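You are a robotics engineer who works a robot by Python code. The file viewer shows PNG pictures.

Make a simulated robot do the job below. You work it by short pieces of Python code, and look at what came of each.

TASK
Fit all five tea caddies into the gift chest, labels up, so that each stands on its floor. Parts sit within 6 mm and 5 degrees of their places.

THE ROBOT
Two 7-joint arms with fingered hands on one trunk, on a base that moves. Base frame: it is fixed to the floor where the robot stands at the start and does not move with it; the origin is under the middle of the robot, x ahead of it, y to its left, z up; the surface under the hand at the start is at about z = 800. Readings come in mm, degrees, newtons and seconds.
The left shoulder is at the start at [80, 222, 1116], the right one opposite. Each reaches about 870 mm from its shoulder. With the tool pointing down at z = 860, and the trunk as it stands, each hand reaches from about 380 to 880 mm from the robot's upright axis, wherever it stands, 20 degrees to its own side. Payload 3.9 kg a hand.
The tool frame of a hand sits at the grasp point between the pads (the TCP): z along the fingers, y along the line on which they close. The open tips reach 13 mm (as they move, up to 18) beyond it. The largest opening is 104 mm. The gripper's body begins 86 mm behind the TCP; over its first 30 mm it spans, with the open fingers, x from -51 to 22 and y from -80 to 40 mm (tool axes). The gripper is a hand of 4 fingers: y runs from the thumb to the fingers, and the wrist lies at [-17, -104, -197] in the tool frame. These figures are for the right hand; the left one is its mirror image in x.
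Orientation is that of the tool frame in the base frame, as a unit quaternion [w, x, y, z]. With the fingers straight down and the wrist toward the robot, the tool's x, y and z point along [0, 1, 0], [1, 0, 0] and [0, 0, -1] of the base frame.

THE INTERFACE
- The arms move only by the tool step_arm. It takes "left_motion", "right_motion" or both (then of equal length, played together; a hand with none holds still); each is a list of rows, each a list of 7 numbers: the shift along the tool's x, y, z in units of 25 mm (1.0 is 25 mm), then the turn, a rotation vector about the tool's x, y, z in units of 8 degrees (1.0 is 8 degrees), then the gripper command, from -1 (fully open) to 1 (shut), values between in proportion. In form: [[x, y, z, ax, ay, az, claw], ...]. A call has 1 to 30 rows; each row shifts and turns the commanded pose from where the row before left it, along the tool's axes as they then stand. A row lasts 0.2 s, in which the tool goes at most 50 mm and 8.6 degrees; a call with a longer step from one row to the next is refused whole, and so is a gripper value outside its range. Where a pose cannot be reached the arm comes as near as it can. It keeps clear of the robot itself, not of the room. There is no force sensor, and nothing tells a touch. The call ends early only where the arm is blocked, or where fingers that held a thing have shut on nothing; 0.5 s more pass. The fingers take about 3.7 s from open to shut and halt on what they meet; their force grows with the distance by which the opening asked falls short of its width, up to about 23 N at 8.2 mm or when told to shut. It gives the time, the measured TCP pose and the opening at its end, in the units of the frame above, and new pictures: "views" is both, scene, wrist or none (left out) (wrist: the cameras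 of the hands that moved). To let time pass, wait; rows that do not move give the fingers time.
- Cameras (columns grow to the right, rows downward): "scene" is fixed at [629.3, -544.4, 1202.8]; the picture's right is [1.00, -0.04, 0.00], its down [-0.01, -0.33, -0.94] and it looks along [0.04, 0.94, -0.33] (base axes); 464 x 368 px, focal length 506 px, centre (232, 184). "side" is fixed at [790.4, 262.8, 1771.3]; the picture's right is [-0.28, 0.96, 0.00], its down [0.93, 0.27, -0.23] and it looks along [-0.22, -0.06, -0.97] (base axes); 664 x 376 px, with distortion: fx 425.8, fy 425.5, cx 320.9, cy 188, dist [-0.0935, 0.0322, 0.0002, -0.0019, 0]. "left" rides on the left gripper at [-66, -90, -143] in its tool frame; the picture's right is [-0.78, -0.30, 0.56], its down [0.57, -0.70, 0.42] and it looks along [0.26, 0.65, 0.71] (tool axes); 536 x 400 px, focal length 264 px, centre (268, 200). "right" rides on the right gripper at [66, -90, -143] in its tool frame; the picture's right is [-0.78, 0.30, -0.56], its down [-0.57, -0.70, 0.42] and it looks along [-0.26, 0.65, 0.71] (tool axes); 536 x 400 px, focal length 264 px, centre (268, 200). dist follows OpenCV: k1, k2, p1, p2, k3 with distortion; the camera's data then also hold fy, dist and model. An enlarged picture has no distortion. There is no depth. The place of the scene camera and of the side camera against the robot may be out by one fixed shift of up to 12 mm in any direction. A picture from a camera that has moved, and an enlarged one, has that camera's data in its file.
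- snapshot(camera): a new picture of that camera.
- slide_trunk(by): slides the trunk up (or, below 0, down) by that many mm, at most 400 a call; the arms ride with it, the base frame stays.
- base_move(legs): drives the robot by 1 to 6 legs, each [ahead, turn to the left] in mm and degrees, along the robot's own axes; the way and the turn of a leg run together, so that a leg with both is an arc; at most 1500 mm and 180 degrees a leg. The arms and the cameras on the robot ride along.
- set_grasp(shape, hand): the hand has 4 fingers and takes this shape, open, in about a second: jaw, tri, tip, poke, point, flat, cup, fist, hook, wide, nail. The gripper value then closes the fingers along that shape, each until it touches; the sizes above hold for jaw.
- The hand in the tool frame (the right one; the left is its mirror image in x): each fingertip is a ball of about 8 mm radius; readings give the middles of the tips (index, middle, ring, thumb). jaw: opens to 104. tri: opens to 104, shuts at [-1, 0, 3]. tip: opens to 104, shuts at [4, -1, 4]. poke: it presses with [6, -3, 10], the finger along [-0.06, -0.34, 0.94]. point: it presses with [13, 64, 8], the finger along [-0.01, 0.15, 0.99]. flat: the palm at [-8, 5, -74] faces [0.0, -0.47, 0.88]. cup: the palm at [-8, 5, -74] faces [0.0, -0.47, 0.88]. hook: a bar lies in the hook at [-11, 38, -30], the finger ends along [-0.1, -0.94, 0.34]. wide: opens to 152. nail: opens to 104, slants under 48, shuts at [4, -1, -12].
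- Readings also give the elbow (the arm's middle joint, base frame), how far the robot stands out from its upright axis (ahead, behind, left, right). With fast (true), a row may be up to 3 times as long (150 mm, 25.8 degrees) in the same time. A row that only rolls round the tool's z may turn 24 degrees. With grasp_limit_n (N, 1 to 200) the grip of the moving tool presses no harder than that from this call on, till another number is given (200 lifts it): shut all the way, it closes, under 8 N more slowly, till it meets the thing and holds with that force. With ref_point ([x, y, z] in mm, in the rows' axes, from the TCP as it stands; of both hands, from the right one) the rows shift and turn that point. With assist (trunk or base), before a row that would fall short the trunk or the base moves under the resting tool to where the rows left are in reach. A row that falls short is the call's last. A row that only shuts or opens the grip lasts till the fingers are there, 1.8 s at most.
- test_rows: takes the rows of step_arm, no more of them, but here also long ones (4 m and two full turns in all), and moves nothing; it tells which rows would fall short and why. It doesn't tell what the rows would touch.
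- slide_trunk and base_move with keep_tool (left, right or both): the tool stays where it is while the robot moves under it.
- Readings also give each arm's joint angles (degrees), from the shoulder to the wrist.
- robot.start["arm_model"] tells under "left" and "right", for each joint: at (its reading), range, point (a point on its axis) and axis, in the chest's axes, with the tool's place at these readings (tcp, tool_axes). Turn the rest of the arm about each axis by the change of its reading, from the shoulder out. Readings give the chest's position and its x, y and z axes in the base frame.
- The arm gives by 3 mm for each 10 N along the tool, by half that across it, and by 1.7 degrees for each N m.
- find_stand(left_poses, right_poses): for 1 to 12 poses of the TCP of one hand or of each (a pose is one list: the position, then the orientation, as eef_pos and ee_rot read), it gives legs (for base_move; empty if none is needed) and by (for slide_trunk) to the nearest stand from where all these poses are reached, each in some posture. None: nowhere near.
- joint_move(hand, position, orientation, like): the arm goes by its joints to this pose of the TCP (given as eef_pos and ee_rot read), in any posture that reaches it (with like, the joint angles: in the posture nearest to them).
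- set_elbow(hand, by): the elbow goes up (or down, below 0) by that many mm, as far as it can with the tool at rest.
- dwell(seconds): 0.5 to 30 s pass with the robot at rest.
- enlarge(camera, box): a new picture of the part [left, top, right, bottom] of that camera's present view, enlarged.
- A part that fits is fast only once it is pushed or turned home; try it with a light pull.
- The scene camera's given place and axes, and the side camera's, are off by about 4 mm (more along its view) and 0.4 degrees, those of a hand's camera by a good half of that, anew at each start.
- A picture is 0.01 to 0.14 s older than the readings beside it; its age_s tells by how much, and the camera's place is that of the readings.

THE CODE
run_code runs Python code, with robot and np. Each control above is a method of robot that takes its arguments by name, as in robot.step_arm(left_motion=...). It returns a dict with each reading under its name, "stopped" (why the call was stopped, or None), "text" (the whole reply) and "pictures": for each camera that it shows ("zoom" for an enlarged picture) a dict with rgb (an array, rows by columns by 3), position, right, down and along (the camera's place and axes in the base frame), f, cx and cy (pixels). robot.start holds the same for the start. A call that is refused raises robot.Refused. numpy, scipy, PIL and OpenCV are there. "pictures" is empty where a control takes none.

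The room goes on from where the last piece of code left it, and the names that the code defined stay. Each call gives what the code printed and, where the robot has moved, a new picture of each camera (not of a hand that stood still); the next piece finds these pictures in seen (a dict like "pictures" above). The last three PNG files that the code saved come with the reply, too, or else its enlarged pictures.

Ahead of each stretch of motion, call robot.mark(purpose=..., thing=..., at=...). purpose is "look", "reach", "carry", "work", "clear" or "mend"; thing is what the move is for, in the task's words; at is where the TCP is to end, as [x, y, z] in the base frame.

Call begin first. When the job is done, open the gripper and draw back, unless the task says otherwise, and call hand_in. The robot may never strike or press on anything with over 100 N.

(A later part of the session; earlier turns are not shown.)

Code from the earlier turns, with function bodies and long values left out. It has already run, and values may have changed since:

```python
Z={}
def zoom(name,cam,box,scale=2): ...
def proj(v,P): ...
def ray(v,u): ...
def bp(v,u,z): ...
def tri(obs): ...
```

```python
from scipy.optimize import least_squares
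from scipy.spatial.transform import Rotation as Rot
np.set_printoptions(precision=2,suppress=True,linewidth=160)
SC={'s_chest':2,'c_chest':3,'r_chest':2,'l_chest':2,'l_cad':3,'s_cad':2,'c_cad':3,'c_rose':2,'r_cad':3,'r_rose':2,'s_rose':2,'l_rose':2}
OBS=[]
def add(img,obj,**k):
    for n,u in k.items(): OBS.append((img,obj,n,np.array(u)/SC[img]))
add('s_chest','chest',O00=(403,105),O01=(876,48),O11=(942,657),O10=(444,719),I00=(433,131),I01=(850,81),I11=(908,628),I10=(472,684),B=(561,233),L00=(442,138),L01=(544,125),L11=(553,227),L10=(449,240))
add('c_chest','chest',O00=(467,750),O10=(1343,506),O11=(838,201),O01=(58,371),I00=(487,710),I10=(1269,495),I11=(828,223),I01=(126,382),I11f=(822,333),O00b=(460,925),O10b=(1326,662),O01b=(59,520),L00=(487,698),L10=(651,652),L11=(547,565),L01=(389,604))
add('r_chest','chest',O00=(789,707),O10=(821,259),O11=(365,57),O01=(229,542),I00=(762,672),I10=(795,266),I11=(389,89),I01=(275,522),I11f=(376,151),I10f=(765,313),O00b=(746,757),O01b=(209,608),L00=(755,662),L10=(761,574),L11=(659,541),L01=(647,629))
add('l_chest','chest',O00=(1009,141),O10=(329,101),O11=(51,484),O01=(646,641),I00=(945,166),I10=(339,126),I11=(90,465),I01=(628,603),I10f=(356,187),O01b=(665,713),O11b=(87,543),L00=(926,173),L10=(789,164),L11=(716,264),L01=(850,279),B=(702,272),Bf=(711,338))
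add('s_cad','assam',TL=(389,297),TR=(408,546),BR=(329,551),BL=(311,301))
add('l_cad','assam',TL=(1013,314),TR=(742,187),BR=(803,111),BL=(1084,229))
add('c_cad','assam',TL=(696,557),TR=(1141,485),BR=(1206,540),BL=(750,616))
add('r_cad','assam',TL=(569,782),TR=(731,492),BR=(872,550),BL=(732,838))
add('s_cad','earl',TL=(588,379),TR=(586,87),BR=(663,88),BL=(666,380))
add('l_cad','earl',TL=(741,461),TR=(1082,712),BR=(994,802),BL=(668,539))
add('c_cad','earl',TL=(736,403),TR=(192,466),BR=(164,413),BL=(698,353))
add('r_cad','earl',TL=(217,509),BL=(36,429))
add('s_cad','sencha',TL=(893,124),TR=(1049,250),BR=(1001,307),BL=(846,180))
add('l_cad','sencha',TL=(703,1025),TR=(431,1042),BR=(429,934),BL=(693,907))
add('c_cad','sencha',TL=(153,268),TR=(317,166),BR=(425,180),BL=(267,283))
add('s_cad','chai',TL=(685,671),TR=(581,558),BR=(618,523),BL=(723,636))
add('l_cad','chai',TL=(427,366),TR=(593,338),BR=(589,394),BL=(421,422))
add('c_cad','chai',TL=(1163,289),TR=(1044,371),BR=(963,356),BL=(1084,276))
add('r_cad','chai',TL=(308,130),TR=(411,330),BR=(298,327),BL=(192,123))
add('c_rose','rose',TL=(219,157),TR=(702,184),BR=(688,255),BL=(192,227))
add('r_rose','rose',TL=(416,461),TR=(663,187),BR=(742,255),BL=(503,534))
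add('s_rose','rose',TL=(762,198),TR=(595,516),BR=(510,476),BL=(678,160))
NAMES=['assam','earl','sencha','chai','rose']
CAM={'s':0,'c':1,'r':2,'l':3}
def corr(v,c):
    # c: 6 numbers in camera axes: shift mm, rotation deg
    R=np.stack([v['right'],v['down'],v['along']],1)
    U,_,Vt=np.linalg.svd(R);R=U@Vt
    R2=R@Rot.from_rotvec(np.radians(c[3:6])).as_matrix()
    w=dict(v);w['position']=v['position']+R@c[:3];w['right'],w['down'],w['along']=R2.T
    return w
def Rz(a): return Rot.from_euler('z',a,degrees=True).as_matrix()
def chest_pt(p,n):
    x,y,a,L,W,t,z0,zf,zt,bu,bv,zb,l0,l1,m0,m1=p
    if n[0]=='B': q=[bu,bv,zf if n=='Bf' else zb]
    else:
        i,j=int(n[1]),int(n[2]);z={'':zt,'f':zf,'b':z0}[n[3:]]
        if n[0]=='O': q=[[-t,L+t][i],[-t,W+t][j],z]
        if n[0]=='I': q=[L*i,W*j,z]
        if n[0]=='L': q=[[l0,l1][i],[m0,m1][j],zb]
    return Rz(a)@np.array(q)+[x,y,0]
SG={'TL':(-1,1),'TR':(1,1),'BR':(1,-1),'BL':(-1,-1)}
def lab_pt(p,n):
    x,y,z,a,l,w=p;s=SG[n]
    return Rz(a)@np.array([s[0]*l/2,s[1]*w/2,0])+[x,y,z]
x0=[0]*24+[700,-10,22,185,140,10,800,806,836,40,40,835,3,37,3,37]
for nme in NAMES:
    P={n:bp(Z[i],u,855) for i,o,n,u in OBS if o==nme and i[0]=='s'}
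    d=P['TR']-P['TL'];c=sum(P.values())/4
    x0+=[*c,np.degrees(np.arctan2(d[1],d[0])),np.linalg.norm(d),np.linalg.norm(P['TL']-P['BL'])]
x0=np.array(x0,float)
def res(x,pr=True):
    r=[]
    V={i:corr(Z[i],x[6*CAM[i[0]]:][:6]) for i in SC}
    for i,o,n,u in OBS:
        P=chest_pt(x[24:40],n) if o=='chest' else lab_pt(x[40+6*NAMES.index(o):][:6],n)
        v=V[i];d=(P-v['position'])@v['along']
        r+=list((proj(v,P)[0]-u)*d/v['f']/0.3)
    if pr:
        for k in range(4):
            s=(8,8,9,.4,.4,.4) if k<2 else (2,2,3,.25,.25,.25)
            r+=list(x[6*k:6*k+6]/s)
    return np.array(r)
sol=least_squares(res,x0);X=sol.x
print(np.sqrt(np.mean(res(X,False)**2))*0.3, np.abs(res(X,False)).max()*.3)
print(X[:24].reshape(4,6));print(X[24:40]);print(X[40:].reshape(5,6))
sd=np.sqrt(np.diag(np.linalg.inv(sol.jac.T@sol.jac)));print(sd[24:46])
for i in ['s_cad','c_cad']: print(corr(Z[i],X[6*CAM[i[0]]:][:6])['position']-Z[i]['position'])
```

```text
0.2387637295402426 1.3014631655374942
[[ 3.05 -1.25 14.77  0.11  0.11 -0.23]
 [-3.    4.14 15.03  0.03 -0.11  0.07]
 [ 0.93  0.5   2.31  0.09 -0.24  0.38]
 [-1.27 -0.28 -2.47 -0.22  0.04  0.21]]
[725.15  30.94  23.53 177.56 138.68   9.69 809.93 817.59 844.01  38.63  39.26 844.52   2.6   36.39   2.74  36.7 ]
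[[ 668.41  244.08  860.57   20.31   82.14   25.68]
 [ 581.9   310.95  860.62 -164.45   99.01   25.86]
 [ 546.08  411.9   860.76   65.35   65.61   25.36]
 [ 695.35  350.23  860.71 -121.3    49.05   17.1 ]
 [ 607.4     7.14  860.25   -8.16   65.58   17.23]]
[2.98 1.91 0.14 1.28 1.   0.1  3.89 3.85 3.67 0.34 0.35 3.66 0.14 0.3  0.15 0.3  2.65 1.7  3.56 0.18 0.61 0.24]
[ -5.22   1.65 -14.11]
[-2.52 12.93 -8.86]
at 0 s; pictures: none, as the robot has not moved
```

```python
def pt(x,o,n): return chest_pt(x[24:40],n) if o=='chest' else lab_pt(x[40+6*NAMES.index(o):][:6],n)
WT=[(pt(X,o,n)-Z[i]['position'])@Z[i]['along']/Z[i]['f']/0.3 for i,o,n,u in OBS]
def camR(v): return np.stack([v['right'],v['down'],v['along']],1)
def res(x,pr=True):
    r=[]
    V={i:corr(Z[i],x[6*CAM[i[0]]:][:6]) for i in SC}
    for (i,o,n,u),w in zip(OBS,WT):
        r+=list((proj(V[i],pt(x,o,n))[0]-u)*w)
    if pr:
        sh=x[70:73]
        for k,i in enumerate(['s_cad','c_cad','r_cad','l_cad']):
            s=(3,3,6,.3,.3,.3) if k<2 else (2,2,3,.25,.25,.25)
            c=x[6*k:6*k+6].copy()
            if k<2: c[:3]-=camR(Z[i]).T@sh
            r+=list(c/s)
        r+=list(sh/5)
    return np.array(r)
sol=least_squares(res,np.r_[X[:70],0,0,0]);X=sol.x
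print(np.sqrt(np.mean(res(X,False)**2))*0.3, np.abs(res(X,False)).max()*.3)
print(X[:24].reshape(4,6));print(X[24:40]);print(X[40:70].reshape(5,6),X[70:])
sd=np.sqrt(np.diag(np.linalg.inv(sol.jac.T@sol.jac)));print(sd[24:46])
for (i,o,n,u),r in zip(OBS,res(X,False).reshape(-1,2)*.3):
    if np.linalg.norm(r)>0.5: print(i,o,n,r)
```

```text
0.2403666217978189 1.3089448054235222
[[ 3.07  1.04 10.25  0.09  0.09 -0.2 ]
 [-1.12  6.76  9.8   0.03 -0.08  0.08]
 [ 1.41  1.11  2.6   0.07 -0.22  0.4 ]
 [-2.07  0.41 -1.91 -0.2   0.05  0.23]]
[727.97  29.73  23.5  179.05 139.84   9.78 805.86 813.58 840.25  38.95  39.6  840.76   2.62  36.7    2.77  37.02]
[[ 670.85  244.68  856.94   20.29   82.82   25.89]
 [ 583.66  312.15  856.98 -164.47   99.84   26.08]
 [ 547.59  413.97  857.09   65.33   66.17   25.57]
 [ 698.08  351.71  857.07 -121.33   49.46   17.24]
 [ 609.21    5.8   856.63   -8.2    66.13   17.38]] [-1.07  2.61 -6.75]
[2.48 1.79 0.13 0.97 0.76 0.09 3.06 3.04 2.91 0.29 0.3  2.91 0.14 0.25 0.15 0.25 2.28 1.62 2.83 0.16 0.48 0.21]
c_chest chest I01 [-0.7  -0.03]
c_chest chest O00b [-0.11 -0.52]
r_chest chest I11 [0.69 0.48]
r_chest chest I01 [0.45 0.45]
r_chest chest I11f [-1.31 -0.54]
l_chest chest O11 [-0.23 -0.55]
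l_chest chest I01 [ 0.51 -0.47]
l_chest chest I10f [ 0.54 -0.02]
l_chest chest O01b [-0.71  0.49]
l_chest chest O11b [0.09 0.72]
l_cad chai TR [-0.36  0.35]
l_cad chai BL [ 0.35 -0.46]
at 0 s; pictures: none, as the robot has not moved
```

```python
PC={'earl':(6,3),'assam':(5,3),'sencha':(4,3),'rose':(4,2),'chai':(3,2)}
sols=[]
def solve(G,left,pl):
    if not left: sols.append(dict(pl));return
    i,j=np.argwhere(G=='.')[0]
    for n in left:
        for a,b in (PC[n],PC[n][::-1]):
            if i+a<=9 and j+b<=7 and (G[i:i+a,j:j+b]=='.').all():
                H=G.copy();H[i:i+a,j:j+b]=n[0].upper()
                solve(H,[m for m in left if m!=n],pl+[(n,(int(i),int(j),a,b)),('G',H)])
G=np.full((9,7),'.');G[:2,:2]='#'
solve(G,list(PC),[])
for s in sols:
    print('\n'.join(''.join(r) for r in s['G']));print({k:v for k,v in s.items() if k!='G'})
zoom('r_c1','right',[135,76,175,106],2)
zoom('c_c1','scene',[230,238,280,278],2)
zoom('c_c2','scene',[270,270,330,326],2)
```

```text
##AAAAA
##AAAAA
RRAAAAA
RRCCEEE
RRCCEEE
RRCCEEE
SSSSEEE
SSSSEEE
SSSSEEE
{'assam': (0, 2, 3, 5), 'rose': (2, 0, 4, 2), 'chai': (3, 2, 3, 2), 'earl': (3, 4, 6, 3), 'sencha': (6, 0, 3, 4)}
at 0 s; pictures: r_c1.png, c_c1.png, c_c2.png
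```

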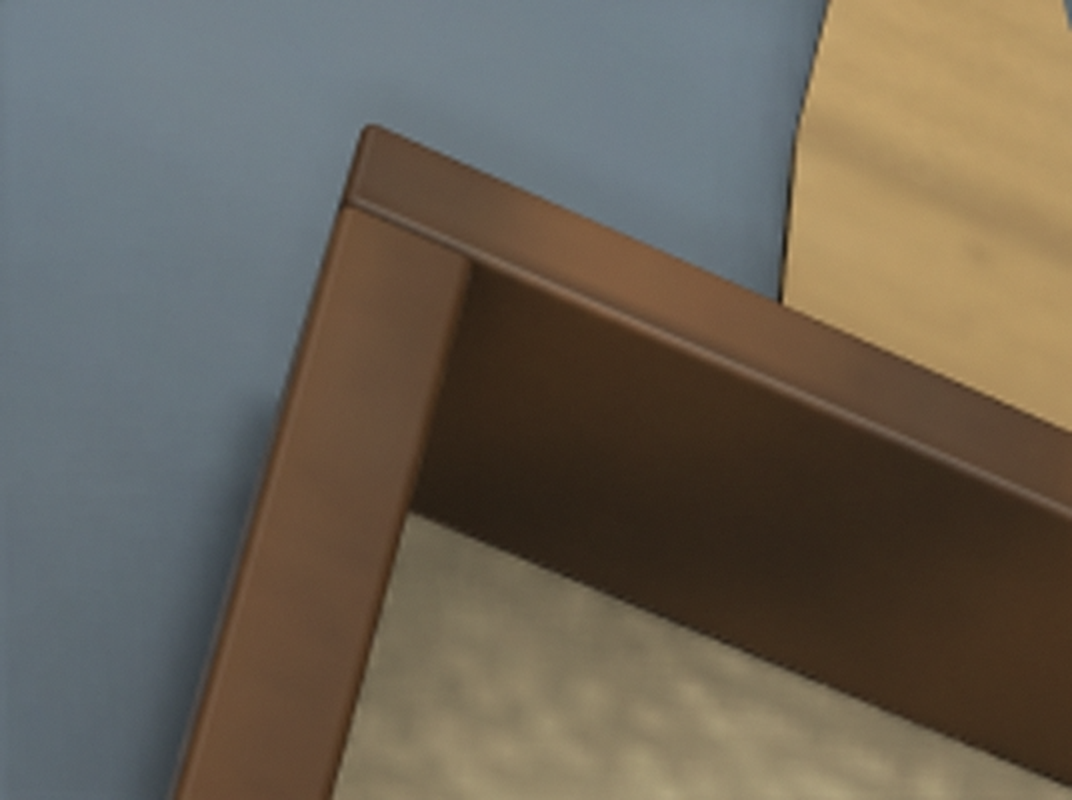

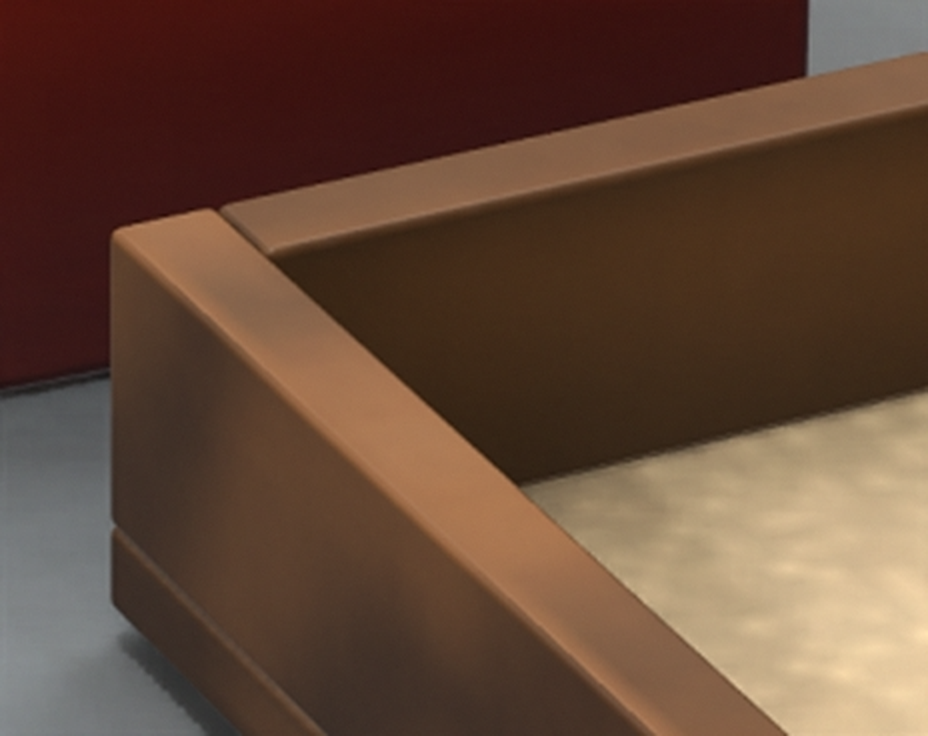

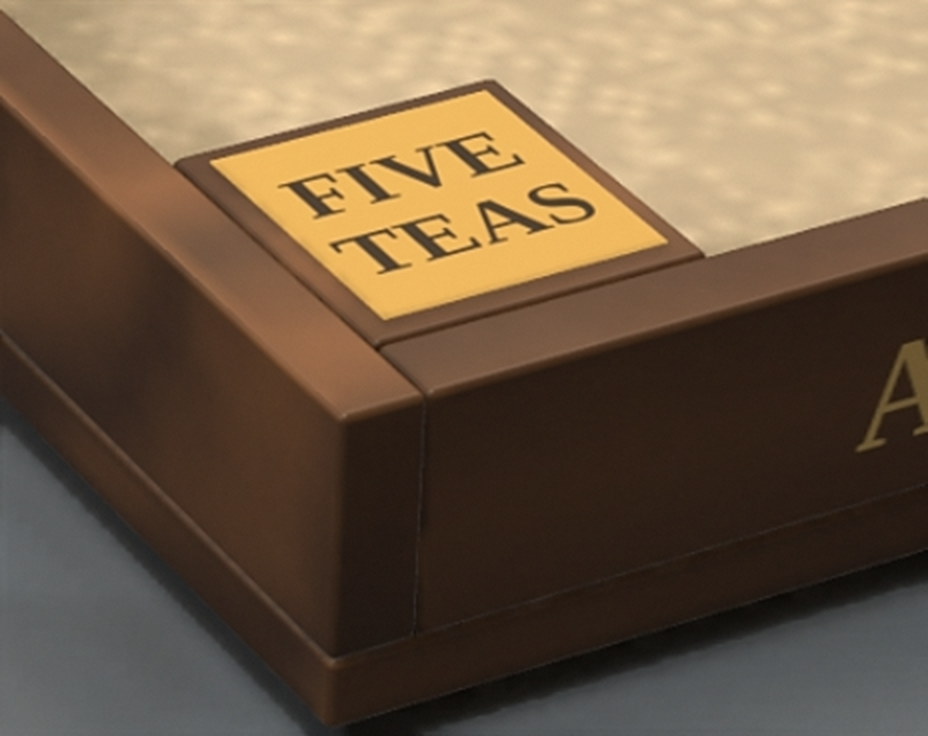

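```python
CC={k:X[6*i:6*i+6].copy() for k,i in CAM.items()}
def V(n): return corr(Z[n],CC[n[0]])
zoom('s_base','side',[150,0,480,187],2)
zoom('r_leg','right',[0,250,260,400],2)
zoom('c_leg','scene',[0,150,200,368],2)
```

```text
at 0 s; pictures: s_base.png, r_leg.png, c_leg.png
```

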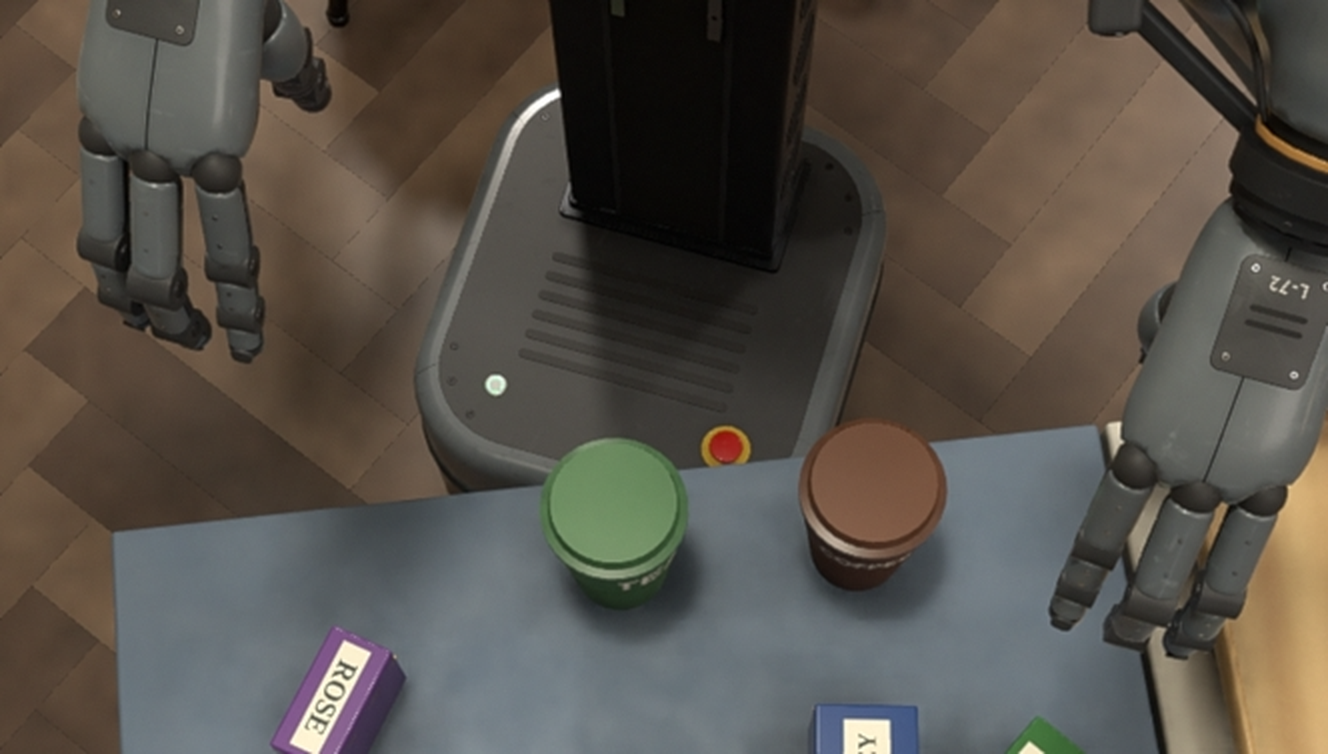

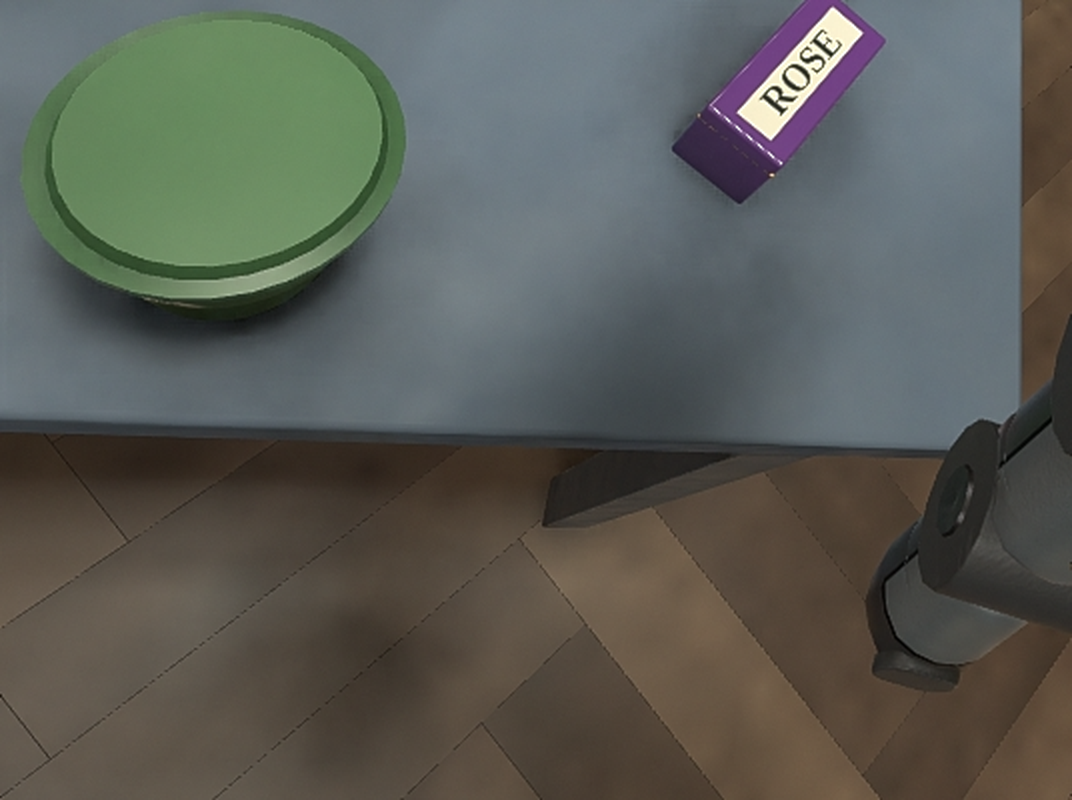

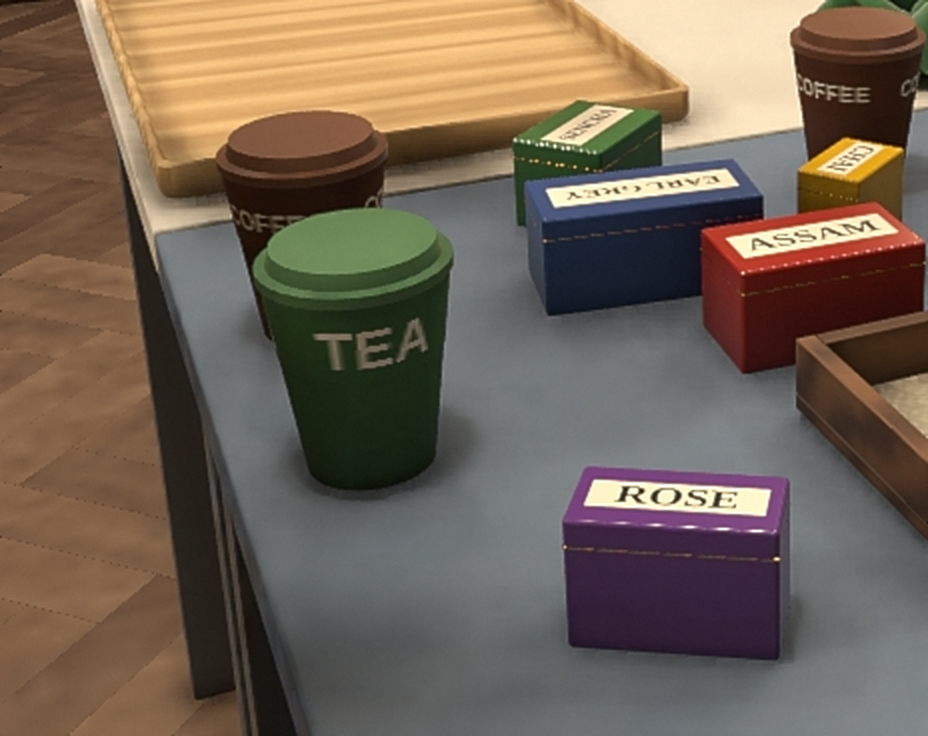

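```python
zoom('s_cups','side',[300,230,470,376],2)
zoom('c_hand','scene',[0,0,190,140],2)
zoom('s_hand','side',[380,0,560,175],2)
```

```text
at 0 s; pictures: s_cups.png, c_hand.png, s_hand.png
```

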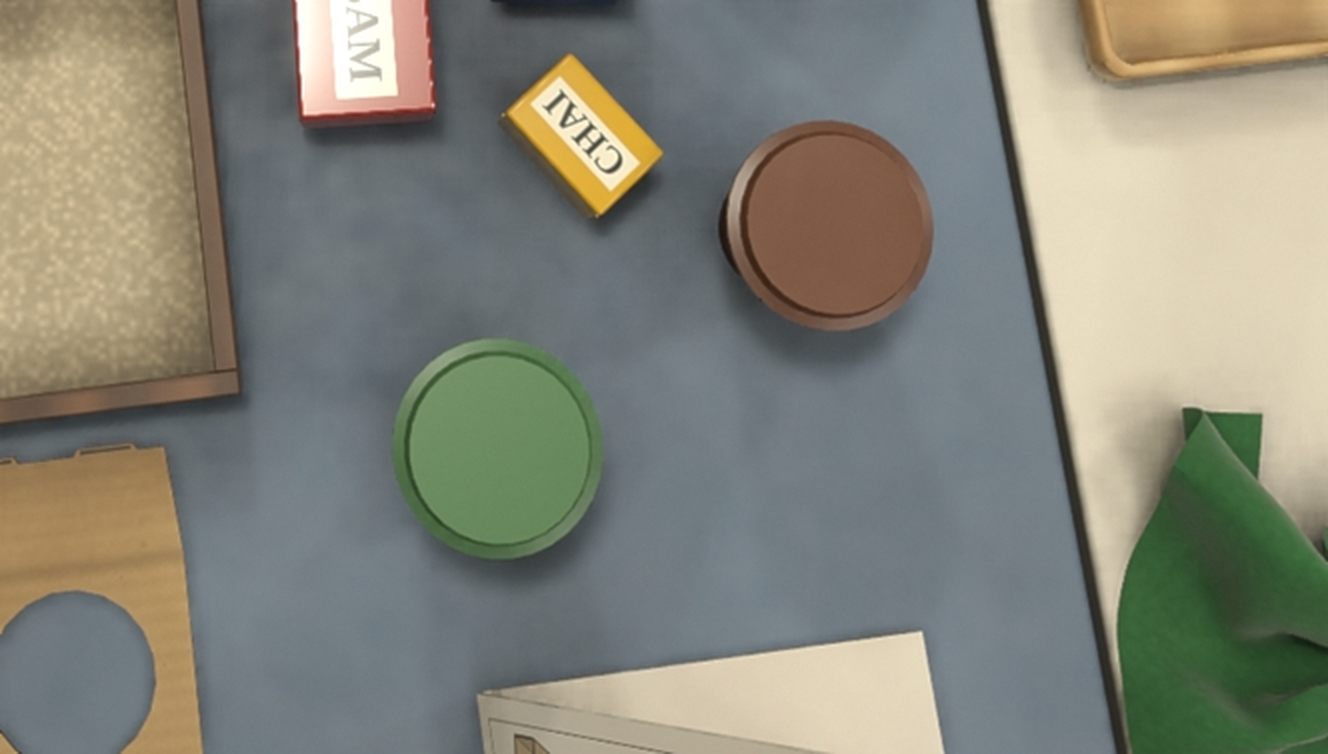

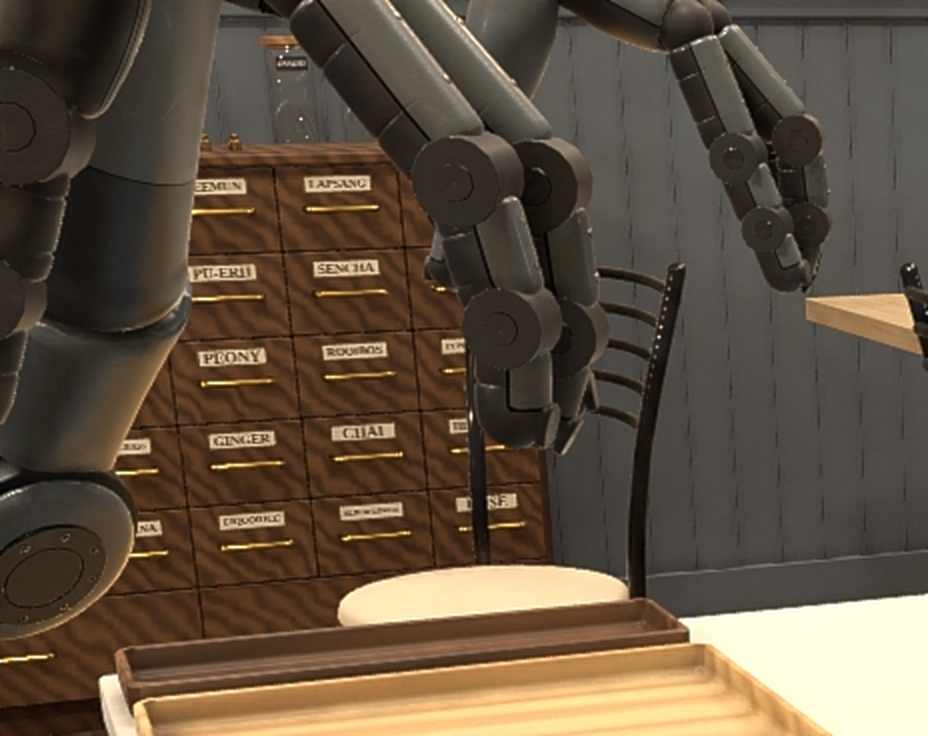

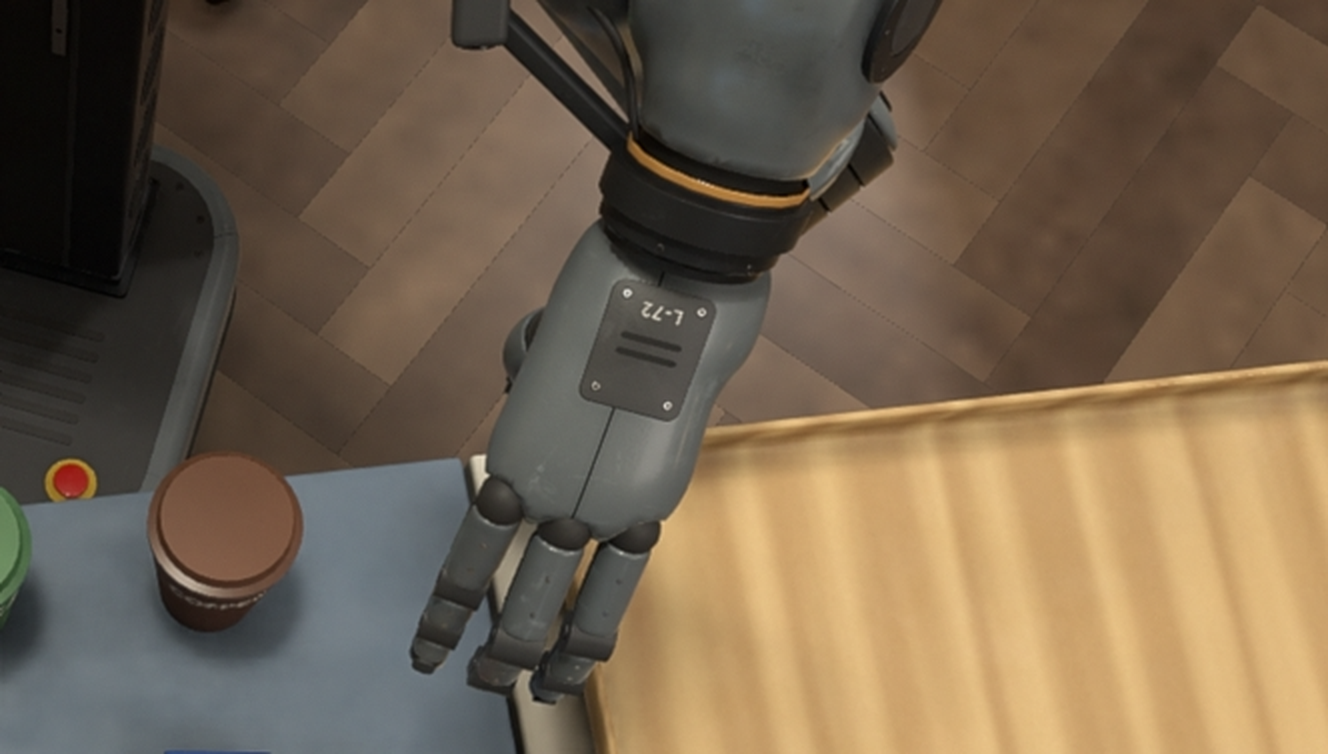

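```python
h=lambda u:np.array(u)/2
print('table',bp(V('s_base'),h((113,533)),806),bp(V('s_base'),h((1100,426)),806))
print('leg',[bp(V('r_leg'),h(u),0) for u in [(543,526),(586,528),(552,480)]])
print('leg2',[bp(V('c_leg'),h(u),0) for u in [(195,699),(232,694)]])
print('tea near',tri([(V('s_base'),h((614,501))),(V('c_leg'),h((352,242))),(V('r_leg'),h((217,140)))]))
print('coffee near',tri([(V('s_base'),h((874,481))),(V('c_leg'),h((302,135)))]))
print('coffee far',tri([(V('s_cups'),h((834,223))),(V('c_leg'),h((859,23)))]))
print('tea far',bp(V('s_cups'),h((500,449)),920),'R',np.linalg.norm(bp(V('s_cups'),h((393,449)),910)-bp(V('s_cups'),h((603,449)),910))/2)
print('sign',bp(V('s_cups'),h((478,692)),806),bp(V('s_cups'),h((921,631)),806))
for z in (200,300): print('base',z,[bp(V('s_base'),h(u),z) for u in [(417,375),(520,485),(885,215),(560,212),(778,268),(726,447),(495,384)]])
AM=robot.start['arm_model']
def fk(hand,q,full=False):
    m=AM[hand];R=np.eye(3);t=np.zeros(3);pts=[];ax=[]
    for i in range(7):
        p=np.array(m['point'][i]);a=np.array(m['axis'][i]);a=a/np.linalg.norm(a)
        pts.append(R@p+t);ax.append(R@a)
        th=np.radians(q[i]-m['at'][i]);K=np.array([[0,-a[2],a[1]],[a[2],0,-a[0]],[-a[1],a[0],0]])
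        Ri=np.eye(3)+np.sin(th)*K+(1-np.cos(th))*K@K
        t=t+R@(p-Ri@p);R=R@Ri
    P=R@np.array(m['tcp'])+t;Q=R@np.array(m['tool_axes']).T
    return (P,Q,np.array(pts),np.array(ax)) if full else (P,Q)
R0=np.array([[0,1,0],[1,0,0],[0,0,-1.]])
def RT(psi): return Rz(psi)@R0
def quat(R):
    q=Rot.from_matrix(R).as_quat();return [float(q[3]),*map(float,q[:3])]
def q2R(q): return Rot.from_quat([*q[1:],q[0]]).as_matrix()
def ch(u,v,z=0): return Rz(X[26])@np.array([u,v,z])+[X[24],X[25],0]
TG={'assam':(31,89.5),'rose':(79.5,20.7),'chai':(89.5,60),'earl':(119.5,109.5),'sencha':(148.8,40.3)}
for n in TG: print(n,ch(*TG[n]))
```

```text
table [ 539.25 -170.01  806.  ] [299.18 390.51 806.  ]
leg [array([ 527.07, -103.12,    0.  ]), array([ 540.65, -139.55,    0.  ]), array([563.93, -87.32,   0.  ])]
leg2 [array([  50.81, 1007.49,    0.  ]), array([  88.29, 1014.31,    0.  ])]
tea near (array([469.24, 132.91, 905.31]), [np.float64(1.0332658571170177), np.float64(0.47034307838481787), np.float64(1.1645515256974341)])
coffee near (array([418.17, 265.68, 906.2 ]), [np.float64(0.3986594496564117), np.float64(0.39865944965617495)])
coffee far (array([709.21, 450.41, 906.8 ]), [np.float64(0.21321842290489318), np.float64(0.21321842290484083)])
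tea far [828.57 345.21 920.  ] R 40.46885516254656
sign [931.26 373.35 806.  ] [854.55 547.26 806.  ]
base 200 [array([ 133.02, -210.8 ,  200.  ]), array([217.1 , -73.55, 200.  ]), array([-178.53,  199.81,  200.  ]), array([ -84.85, -126.67,  200.  ]), array([-87.82, 109.25, 200.  ]), array([118.83, 113.15, 200.  ]), array([ 119.8 , -131.53,  200.  ])]
base 300 [array([ 175. , -180.3,  300. ]), array([253.69, -51.84, 300.  ]), array([-116.59,  204.01,  300.  ]), array([ -28.92, -101.56,  300.  ]), array([-31.7 , 119.25, 300.  ]), array([161.72, 122.9 , 300.  ]), array([ 162.62, -106.11,  300.  ])]
assam [720.72 124.17   0.  ]
rose [792.62  80.41   0.  ]
chai [786.13 120.44   0.  ]
earl [793.9  177.79   0.  ]
sencha [848.36 126.01   0.  ]
at 0 s; pictures: none, as the robot has not moved
```

```python
import time
POS={n:X[40+6*i:][:3].copy() for i,n in enumerate(NAMES)}
def ik(hand,P,R,q0,it=120):
    rg=np.array(AM[hand]['range']);q=np.array(q0,float)
    for k in range(it):
        p,Q,pts,ax=fk(hand,q,True)
        e=np.r_[(P-p)/300,Rot.from_matrix(R@Q.T).as_rotvec()]
        J=np.r_[np.cross(ax,p-pts).T/300,ax.T]
        Ji=J.T@np.linalg.inv(J@J.T+1e-3*np.eye(6))
        g=(np.exp(-(q-rg[:,0])/20)-np.exp(-(rg[:,1]-q)/20))*0.3*(k<it-8)
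        dq=Ji@e+(np.eye(7)-np.linalg.pinv(J)@J)@g
        dq*=min(1,0.3/np.abs(dq).max())
        q=np.clip(q+np.degrees(dq),rg[:,0],rg[:,1])
    return q,np.linalg.norm(e)*300,np.minimum(q-rg[:,0],rg[:,1]-q).min()
def rel(P,psi,st):
    th,d,dz=st
    return Rz(-th)@(np.array(P)-[0,0,1112.4+dz])-[d,0,0],RT(psi-th)
JOBS=[('left','chai',-31.3,-66.5),('right','rose',-8.2,23.5),('right','sencha',65.3,113.5),('left','sencha',-114.7,-66.5),('right','earl',15.5,23.5),('left','earl',15.5,23.5),('right','assam',20.3,113.5)]
t=time.time()
for st in [(15,170,0),(15,170,120),(15,240,0),(15,240,120)]:
    print(st)
    for hd,n,a,b in JOBS:
        q=robot.start[hd+'_joint angles'];o=[]
        for P,psi in [(POS[n]+[0,0,90],a),(POS[n]-[0,0,10],a),(ch(*TG[n],930),b),(ch(*TG[n],853),b)]:
            q,e,m=ik(hd,*rel(P,psi,st),q,60);o.append('%4.0f/%3.0f'%(e,m))
        print('  ',hd,n,*o,q.round())
print(time.time()-t)
```

```text
(15, 170, 0)
   left chai    0/ 32    0/ 34    0/ 53    0/ 52 [ 75.  29. -67.  75.  95. -56. -27.]
   right rose    0/  7    0/  9    0/ 39    0/ 44 [  85.   64.  -90.   94. -112.   47. -128.]
   right sencha    0/ 28    0/ 34  564/  0  696/  0 [  93.   20. -147.   24.   78.  115. -172.]
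   left sencha    0/ 20    0/ 29    0/ 39    0/ 34 [ 81.  11. -60.  40.  98. -63. -46.]
   right earl    0/ 43    0/ 41    0/ 45    0/ 50 [  90.   47.  -92.   82. -110.   50. -122.]
   left earl   16/  0    0/  4    0/ 38    0/ 42 [ 83.  33. -88.  91.  49. -73.  95.]
   right assam    0/ 48    0/ 47  395/  0  429/  0 [  55.   34.  -39.   62.  -88.   84. -172.]
(15, 170, 120)
   left chai    0/ 36    0/ 44    0/ 48    0/ 43 [ 66.  20. -69.  63.  91. -49. -37.]
   right rose    0/ 10    0/ 19    0/ 48    0/ 40 [  76.   55.  -94.   86. -124.   39. -119.]
   right sencha    0/ 34    0/ 27  675/  0  764/  0 [  81.   12. -147.   10.   76.  115. -167.]
   left sencha    0/ 28    0/ 36    0/ 28   23/ 26 [ 70.   3. -56.  31.  90. -57. -55.]
   right earl    0/ 40    0/ 32    0/ 50    0/ 43 [  81.   38.  -97.   73. -121.   41. -115.]
   left earl    0/  7    0/ 18    0/ 38    0/ 46 [ 64.  23. -83.  78.  31. -69.  92.]
   right assam    0/ 44    0/ 35    0/  2    0/  3 [ 106.   24. -144.   69. -155.  -45. -113.]
(15, 240, 0)
   left chai    0/ 16    0/ 18    0/ 46    0/ 47 [ 72.  38. -70.  97.  87. -52. -12.]
   right rose   45/  0   23/  0    0/ 32    0/ 33 [  83.   72.  -88.  111. -119.   52. -118.]
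   right sencha    0/ 42    0/ 35  478/  0  521/  0 [  67.   27.  -41.   30.  -85.   87. -172.]
   left sencha    0/ 22    0/ 24    0/ 54    0/ 51 [ 75.  28. -68.  77.  94. -55. -25.]
   right earl    0/ 40    0/ 39    0/ 43    0/ 45 [  92.   53.  -93.   99. -117.   55. -110.]
   left earl  140/  0   48/  0    0/ 31    0/ 37 [ 85.  38. -91. 107.  47. -78. 106.]
   right assam    0/ 35    0/ 37  336/  0  371/  0 [  45.   42.  -37.   85.  -88.   82. -172.]
(15, 240, 120)
   left chai    0/ 20    0/ 29    0/ 50    0/ 53 [ 61.  30. -74.  87.  79. -45. -19.]
   right rose   12/  0    0/ 10    0/ 35    0/ 28 [  71.   62.  -90.  103. -136.   46. -108.]
   right sencha    0/ 34    0/ 27  571/  0  639/  0 [  73.   21. -127.   16.    3.   72. -172.]
   left sencha    0/ 25    0/ 32    0/ 49    0/ 42 [ 66.  19. -70.  64.  90. -48. -34.]
   right earl    0/ 37    0/ 29    0/ 42    0/ 33 [  82.   44.  -98.   91. -131.   48. -101.]
   left earl   16/  0    0/ 10    0/ 26    0/ 37 [ 58.  28. -82.  94.  24. -78.  97.]
   right assam    0/ 38    0/ 32    0/  2    0/  3 [ 111.   30. -144.   88. -151.  -35. -120.]
1.6245830059051514
at 0 s; pictures: none, as the robot has not moved
```

```python
def ik(hand,P,R,q0,it=120,gain=0.1):
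    rg=np.array(AM[hand]['range']);q=np.array(q0,float)
    for k in range(it):
        p,Q,pts,ax=fk(hand,q,True)
        e=np.r_[(P-p)/300,Rot.from_matrix(R@Q.T).as_rotvec()]
        J=np.r_[np.cross(ax,p-pts).T/300,ax.T]
        Ji=J.T@np.linalg.inv(J@J.T+1e-2*np.eye(6))
        g=(np.exp(-(q-rg[:,0])/20)-np.exp(-(rg[:,1]-q)/20))*gain*(k<it-4)
        dq=Ji@e+(np.eye(7)-np.linalg.pinv(J)@J)@g
        dq*=min(1,0.1/max(1e-9,np.abs(dq).max()))
        q=np.clip(q+np.degrees(dq),rg[:,0],rg[:,1])
    return q,np.linalg.norm(e)*300,np.minimum(q-rg[:,0],rg[:,1]-q).min()
for st in [(15,200,0),(15,200,80),(15,240,0),(15,240,80),(20,200,60)]:
    print(st)
    for hd,n,a,b in JOBS:
        q=robot.start[hd+'_joint angles'];o=[];prev=None
        for P,psi in [(POS[n]+[0,0,90],a),(POS[n]-[0,0,10],a),(ch(*TG[n],930),b),(ch(*TG[n],853),b)]:
            if prev is not None:
                for s in np.linspace(0,1,10): q,e,m=ik(hd,*rel(prev[0]+(P-prev[0])*s,prev[1]+(psi-prev[1])*s,st),q,10)
            q,e,m=ik(hd,*rel(P,psi,st),q,60);o.append('%4.0f/%3.0f'%(e,m));prev=(P,psi)
        print('  ',hd,n,*o,q.round())
pl=lambda P,psi:[*map(float,P),*quat(RT(psi))]
Lp=[pl(POS['chai'],-31.3),pl(ch(*TG['chai'],853),-66.5)]
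Rp=[]
for hd,n,a,b in JOBS:
    if hd=='right': Rp+=[pl(POS[n],a),pl(ch(*TG[n],853),b)]
print(robot.find_stand(left_poses=Lp,right_poses=Rp))
```

```text
(15, 200, 0)
   left chai    0/ 25    0/ 27    0/ 52    0/ 56 [ 73.  33. -68.  85.  91. -55. -21.]
   right rose    0/  2    0/  3    0/ 41    0/ 42 [  84.   68.  -89.  102. -115.   49. -123.]
   right sencha    0/ 34    0/ 36  534/  0  571/  0 [  75.   22.  -49.   12.  -75.   85. -172.]
   left sencha    0/ 15    0/ 29    0/ 47    0/ 44 [ 77.  21. -65.  60.  98. -58. -35.]
   right earl    0/ 36    0/ 40    0/ 50    0/ 50 [  91.   50.  -93.   90. -114.   52. -116.]
   left earl   52/  0    2/  0    0/ 29    0/ 39 [ 82.  35. -88.  98.  47. -76.  99.]
   right assam    0/ 41    0/ 44  366/  0  396/  0 [  49.   38.  -37.   74.  -89.   83. -172.]
(15, 200, 80)
   left chai    0/ 27    0/ 33    0/ 53    0/ 51 [ 66.  28. -69.  79.  86. -50. -25.]
   right rose    0/  2    0/ 10    0/ 42    0/ 39 [  79.   61.  -93.   97. -125.   44. -116.]
   right sencha    0/ 37    0/ 30  570/  0  609/  0 [  69.   19.  -58.    8.  -65.   79. -172.]
   left sencha    0/ 20    0/ 34    0/ 43    0/ 37 [ 72.  14. -66.  51.  96. -54. -42.]
   right earl    0/ 38    0/ 34    0/ 51    0/ 42 [  85.   44.  -96.   85. -122.   46. -111.]
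   left earl    9/  0    0/  9    0/ 27    0/ 39 [ 66.  28. -82.  90.  32. -76.  95.]
   right assam    0/ 43    0/ 37  400/  0  438/  0 [  46.   35.  -42.   67.  -89.   76. -172.]
(15, 240, 0)
   left chai    0/ 17    0/ 19    0/ 46    0/ 47 [ 70.  37. -69.  97.  86. -53. -13.]
   right rose   42/  0   25/  0    0/ 32    0/ 33 [  84.   72.  -89.  111. -119.   52. -117.]
   right sencha    0/ 41    0/ 35  464/  0  500/  0 [  64.   29.  -38.   38.  -87.   86. -172.]
   left sencha    0/ 17    0/ 24    0/ 53    0/ 51 [ 75.  28. -68.  77.  94. -55. -25.]
   right earl    0/ 34    0/ 39    0/ 43    0/ 45 [  92.   53.  -93.   99. -117.   54. -109.]
   left earl  109/  0   17/  0    0/  9    0/ 30 [ 73.  36. -81. 106.  40. -85.  99.]
   right assam    0/ 35    0/ 37  336/  0  367/  0 [  44.   42.  -36.   86.  -89.   82. -172.]
(15, 240, 80)
   left chai    0/ 19    0/ 25    0/ 48    0/ 53 [ 63.  32. -71.  91.  80. -49. -17.]
   right rose   40/  0    0/  5    0/ 33    0/ 34 [  77.   65.  -92.  107. -130.   47. -110.]
   right sencha    0/ 37    0/ 30  502/  0  559/  0 [  62.   23.  -41.   25.  -86.   80. -172.]
   left sencha    0/ 22    0/ 29    0/ 50    0/ 46 [ 69.  23. -70.  70.  90. -50. -30.]
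   right earl    0/ 37    0/ 32    0/ 45    0/ 37 [  86.   47.  -97.   95. -127.   50. -103.]
   left earl   49/  0    0/  6    0/ 17    0/ 31 [ 56.  28. -75.  98.  24. -84.  92.]
   right assam    0/ 36    0/ 36  371/  0  407/  0 [  41.   41.  -43.   80.  -89.   73. -172.]
(20, 200, 60)
   left chai    0/ 31    0/ 36    0/ 44    0/ 41 [ 73.  18. -72.  70.  91. -51. -28.]
   right rose   30/  0    0/  2    0/ 37    0/ 40 [  73.   74.  -87.  104. -124.   45. -119.]
   right sencha    0/ 41    0/ 41  541/  0  595/  0 [  66.   27.  -44.   13.  -79.   83. -172.]
   left sencha    0/ 19    0/ 34    0/ 29    0/ 16 [ 81.  -7. -54.  22.  92. -60. -55.]
   right earl    0/ 36    0/ 44    0/ 47    0/ 42 [  83.   56.  -94.   93. -122.   48. -111.]
   left earl    0/  1    0/ 10    0/ 33    0/ 42 [ 76.  20. -88.  85.  40. -73.  96.]
   right assam    0/ 35    0/ 36  391/  0  425/  0 [  40.   43.  -34.   75.  -89.   79. -172.]
{'stopped': None, 'text': 'legs: [[225.0, 0.0], [0.0, 15.0]]\nby: -100.0', 'legs': [[225.0, 0.0], [0.0, 15.0]], 'by': -100.0, 'pictures': {}}
at 0 s; pictures: scene, side
```

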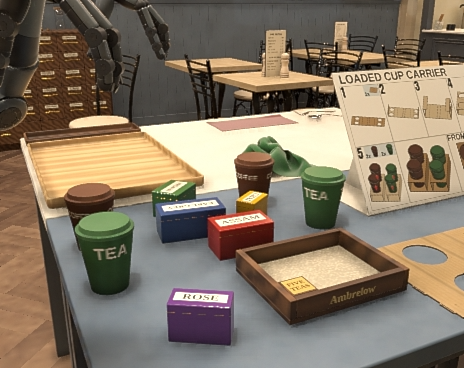

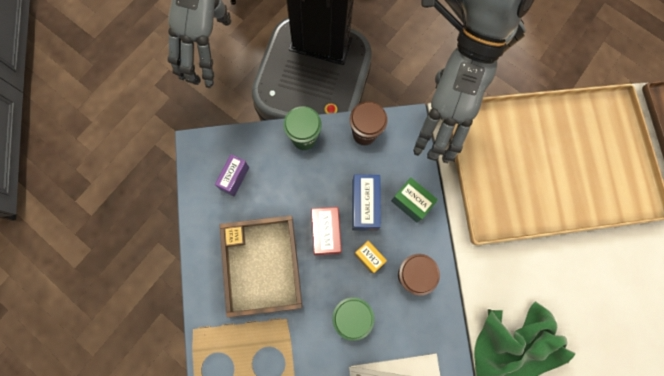

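```python
def rows_from(P0,R0_,poses,gs):
    rows=[];P=np.array(P0,float);R=R0_.copy()
    for (Pn,Rn),g in zip(poses,gs):
        d=R.T@(np.array(Pn)-P)/25;w=np.degrees(Rot.from_matrix(R.T@Rn).as_rotvec())/8
        rows.append([*map(float,d),*map(float,w),float(g)]);P=np.array(Pn,float);R=Rn
    return rows
def arc(d,th):
    t=np.radians(th);return np.array([d*np.sin(t)/t,d*(1-np.cos(t))/t,0])
up=lambda P,z:np.array([P[0],P[1],z],float)
def job(n,a,b,zc=940): return [(up(POS[n],zc),a),(up(POS[n],848),a),(up(POS[n],zc),a),(ch(*TG[n],zc),b),(ch(*TG[n],855),b),(ch(*TG[n],zc),b)]
WL=job('chai',-31.3,-66.5)+job('sencha',-114.7,-66.5)+[([640,520,1000],-20)]+job('assam',20.3,-66.5)
WR=job('rose',-8.2,23.5,920)+[([650,-80,980],20)]+job('earl',15.5,23.5,950)
for d,th,dz in [(150,10,0),(170,10,0),(170,15,0),(170,15,50),(190,15,0),(150,5,0),(170,0.01,0)]:
    B=arc(d,th);print('==',d,th,dz)
    for hd,W in (('left',WL),('right',WR)):
        ps=[(Rz(-th)@(np.array(P)-B)-[0,0,dz],RT(a-th)) for P,a in W]
        r=robot.test_rows(**{hd+'_motion':rows_from(robot.start[hd+'_eef_pos'],R0,ps,[-1]*len(ps))})
        q=robot.start[hd+'_joint angles'];o=[]
        for P,R in ps:
            q,e,m=ik(hd,P-[0,0,1112.4],R,q,80);o.append('%d'%m+('!%d'%e if e>2 else ''))
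        print(hd,r['text'][:300],*o)
```

```text
== 150 10 0
left every row is in reach
left fingertips at the last pose, as now bent (base frame): [[586.0, -50.0, 938.0], [608.0, -46.0, 937.0], [632.0, -40.0, 941.0], [570.0, 68.0, 940.0]] 34 36 33 47 55 50 18 26 19 46 44 45 41 14 18 14 43 45 43
right every row is in reach
right fingertips at the last pose, as now bent (base frame): [[718.0, 76.0, 946.0], [725.0, 54.0, 945.0], [729.0, 31.0, 949.0], [605.0, 37.0, 948.0]] 17 19 17 37 41 36 17 37 30 36 37 42 37
== 170 10 0
left every row is in reach
left fingertips at the last pose, as now bent (base frame): [[566.0, -49.0, 938.0], [588.0, -44.0, 937.0], [612.0, -39.0, 941.0], [550.0, 70.0, 940.0]] 29 31 29 48 56 51 19 27 19 48 51 47 37 10 14 10 38 39 38
right every row is in reach
right fingertips at the last pose, as now bent (base frame): [[698.0, 78.0, 946.0], [705.0, 56.0, 945.0], [709.0, 32.0, 949.0], [585.0, 39.0, 948.0]] 14 16 14 40 45 40 13 36 29 36 41 47 41
== 170 15 0
left left hand would fall short: row 5, 17, 19 (row 5: the arm would meet the other arm; short by 74.0 mm and 0.0 degrees; another posture of the arm reaches the last pose; with assist the robot looks for a place from which the rows are in reach)
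left fingertips at the last pose, as now bent (base frame) 33 35 32 49 54 51 18 27 20 43 38 42 39 14 18 14 43 45 43
right every row is in reach
right fingertips at the last pose, as now bent (base frame): [[702.0, 10.0, 946.0], [706.0, -13.0, 945.0], [709.0, -37.0, 949.0], [586.0, -20.0, 948.0]] 9 11 9 42 47 41 9 39 37 42 44 51 44
== 170 15 50
left every row is in reach
left fingertips at the last pose, as now bent (base frame): [[559.0, -105.0, 888.0], [582.0, -102.0, 887.0], [605.0, -99.0, 891.0], [553.0, 15.0, 890.0]] 34 38 33 51 51 55 22 30 24 41 33 40 37 16 23 16 44 48 44
right every row is in reach
right fingertips at the last pose, as now bent (base frame): [[702.0, 10.0, 896.0], [706.0, -13.0, 895.0], [709.0, -37.0, 899.0], [586.0, -20.0, 898.0]] 9 14 10 46 47 45 8 40 33 40 48 50 47
== 190 15 0
left left hand would fall short: row 4, 5, 6 (row 4: the arm would meet the other arm; short by 19.0 mm and 3.0 degrees; another posture of the arm reaches the last pose; with assist the robot looks for a place from which the rows are in reach)
left fingertips at the last pose, as now bent (base frame):  28 30 28 49 57 52 19 28 20 49 45 48 35 10 14 10 38 40 38
right every row is in reach
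right fingertips at the last pose, as now bent (base frame): [[682.0, 12.0, 946.0], [686.0, -10.0, 945.0], [689.0, -34.0, 949.0], [566.0, -17.0, 948.0]] 5 8 6 44 45 44 5 38 36 41 48 52 48
== 150 5 0
left every row is in reach
left fingertips at the last pose, as now bent (base frame): [[588.0, 7.0, 938.0], [610.0, 14.0, 937.0], [633.0, 21.0, 941.0], [562.0, 124.0, 940.0]] 31 33 30 46 55 50 18 26 18 46 52 46 34 10 14 10 37 39 37
right every row is in reach
right fingertips at the last pose, as now bent (base frame): [[709.0, 145.0, 946.0], [717.0, 124.0, 945.0], [724.0, 101.0, 949.0], [600.0, 96.0, 948.0]] 22 24 22 34 38 34 21 29 23 29 33 37 33
== 170 0.01 0
left every row is in reach
left fingertips at the last pose, as now bent (base frame): [[565.0, 65.0, 938.0], [586.0, 73.0, 937.0], [608.0, 83.0, 941.0], [528.0, 179.0, 940.0]] 25 26 25 45 46 45 18 26 18 48 55 49 22 2 7 2 28 29 28
right every row is in reach
right fingertips at the last pose, as now bent (base frame): [[673.0, 213.0, 946.0], [683.0, 192.0, 945.0], [692.0, 170.0, 949.0], [569.0, 154.0, 948.0]] 24 26 24 35 39 35 21 22 15 22 33 37 33
at 0 s; pictures: scene, side
```

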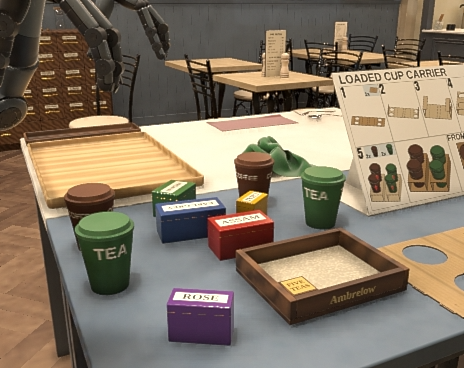

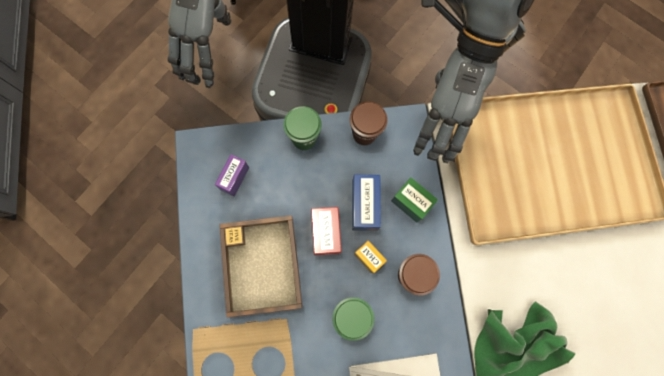

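```python
robot.mark(purpose='reach',thing='tea caddies and gift chest',at=[557,459,1118])
r=robot.base_move(legs=[[150,10]]);print(r['text']);last=r
```

```text
clock: 1.8
left_eef_pos: [563.0, 463.3, 1116.7]
left_ee_rot: [-0.001, 0.641, 0.767, 0.0]
left_gripper_width: 103.7
left_shape: jaw
left_fingertips: [[-11.5, 59.1, 3.1], [10.4, 59.9, 3.7], [34.8, 60.1, 0.3], [0.7, -60.6, 1.4]]
left_joint angles: [29.2, 60.2, 19.6, 125.5, 66.4, -115.0, 30.2]
left_elbow: [272.1, 510.9, 1021.6]
right_eef_pos: [617.8, 81.5, 1124.8]
right_ee_rot: [-0.001, 0.642, 0.767, -0.001]
right_gripper_width: 103.6
right_shape: jaw
right_fingertips: [[12.0, 59.2, 3.0], [-10.8, 60.2, 4.4], [-34.7, 60.1, 0.6], [-0.3, -59.7, 0.8]]
right_joint angles: [94.3, 55.0, -49.6, 107.9, -103.7, 102.0, -111.0]
right_elbow: [541.9, -282.3, 1219.5]
trunk travel left (down, up): [-566.0, 374.0]
robot x, y, heading: [153.8, 14.0, 10.3]
stands out: [560.0, 237.0, 546.0, 427.0]
chest position: [155.7, 15.2, 1113.2]
chest axes: [[0.9842, 0.177, -0.0017], [-0.177, 0.9842, -0.0006], [0.0016, 0.0008, 1.0]]
at 2 s; pictures: scene, right, left, side
```

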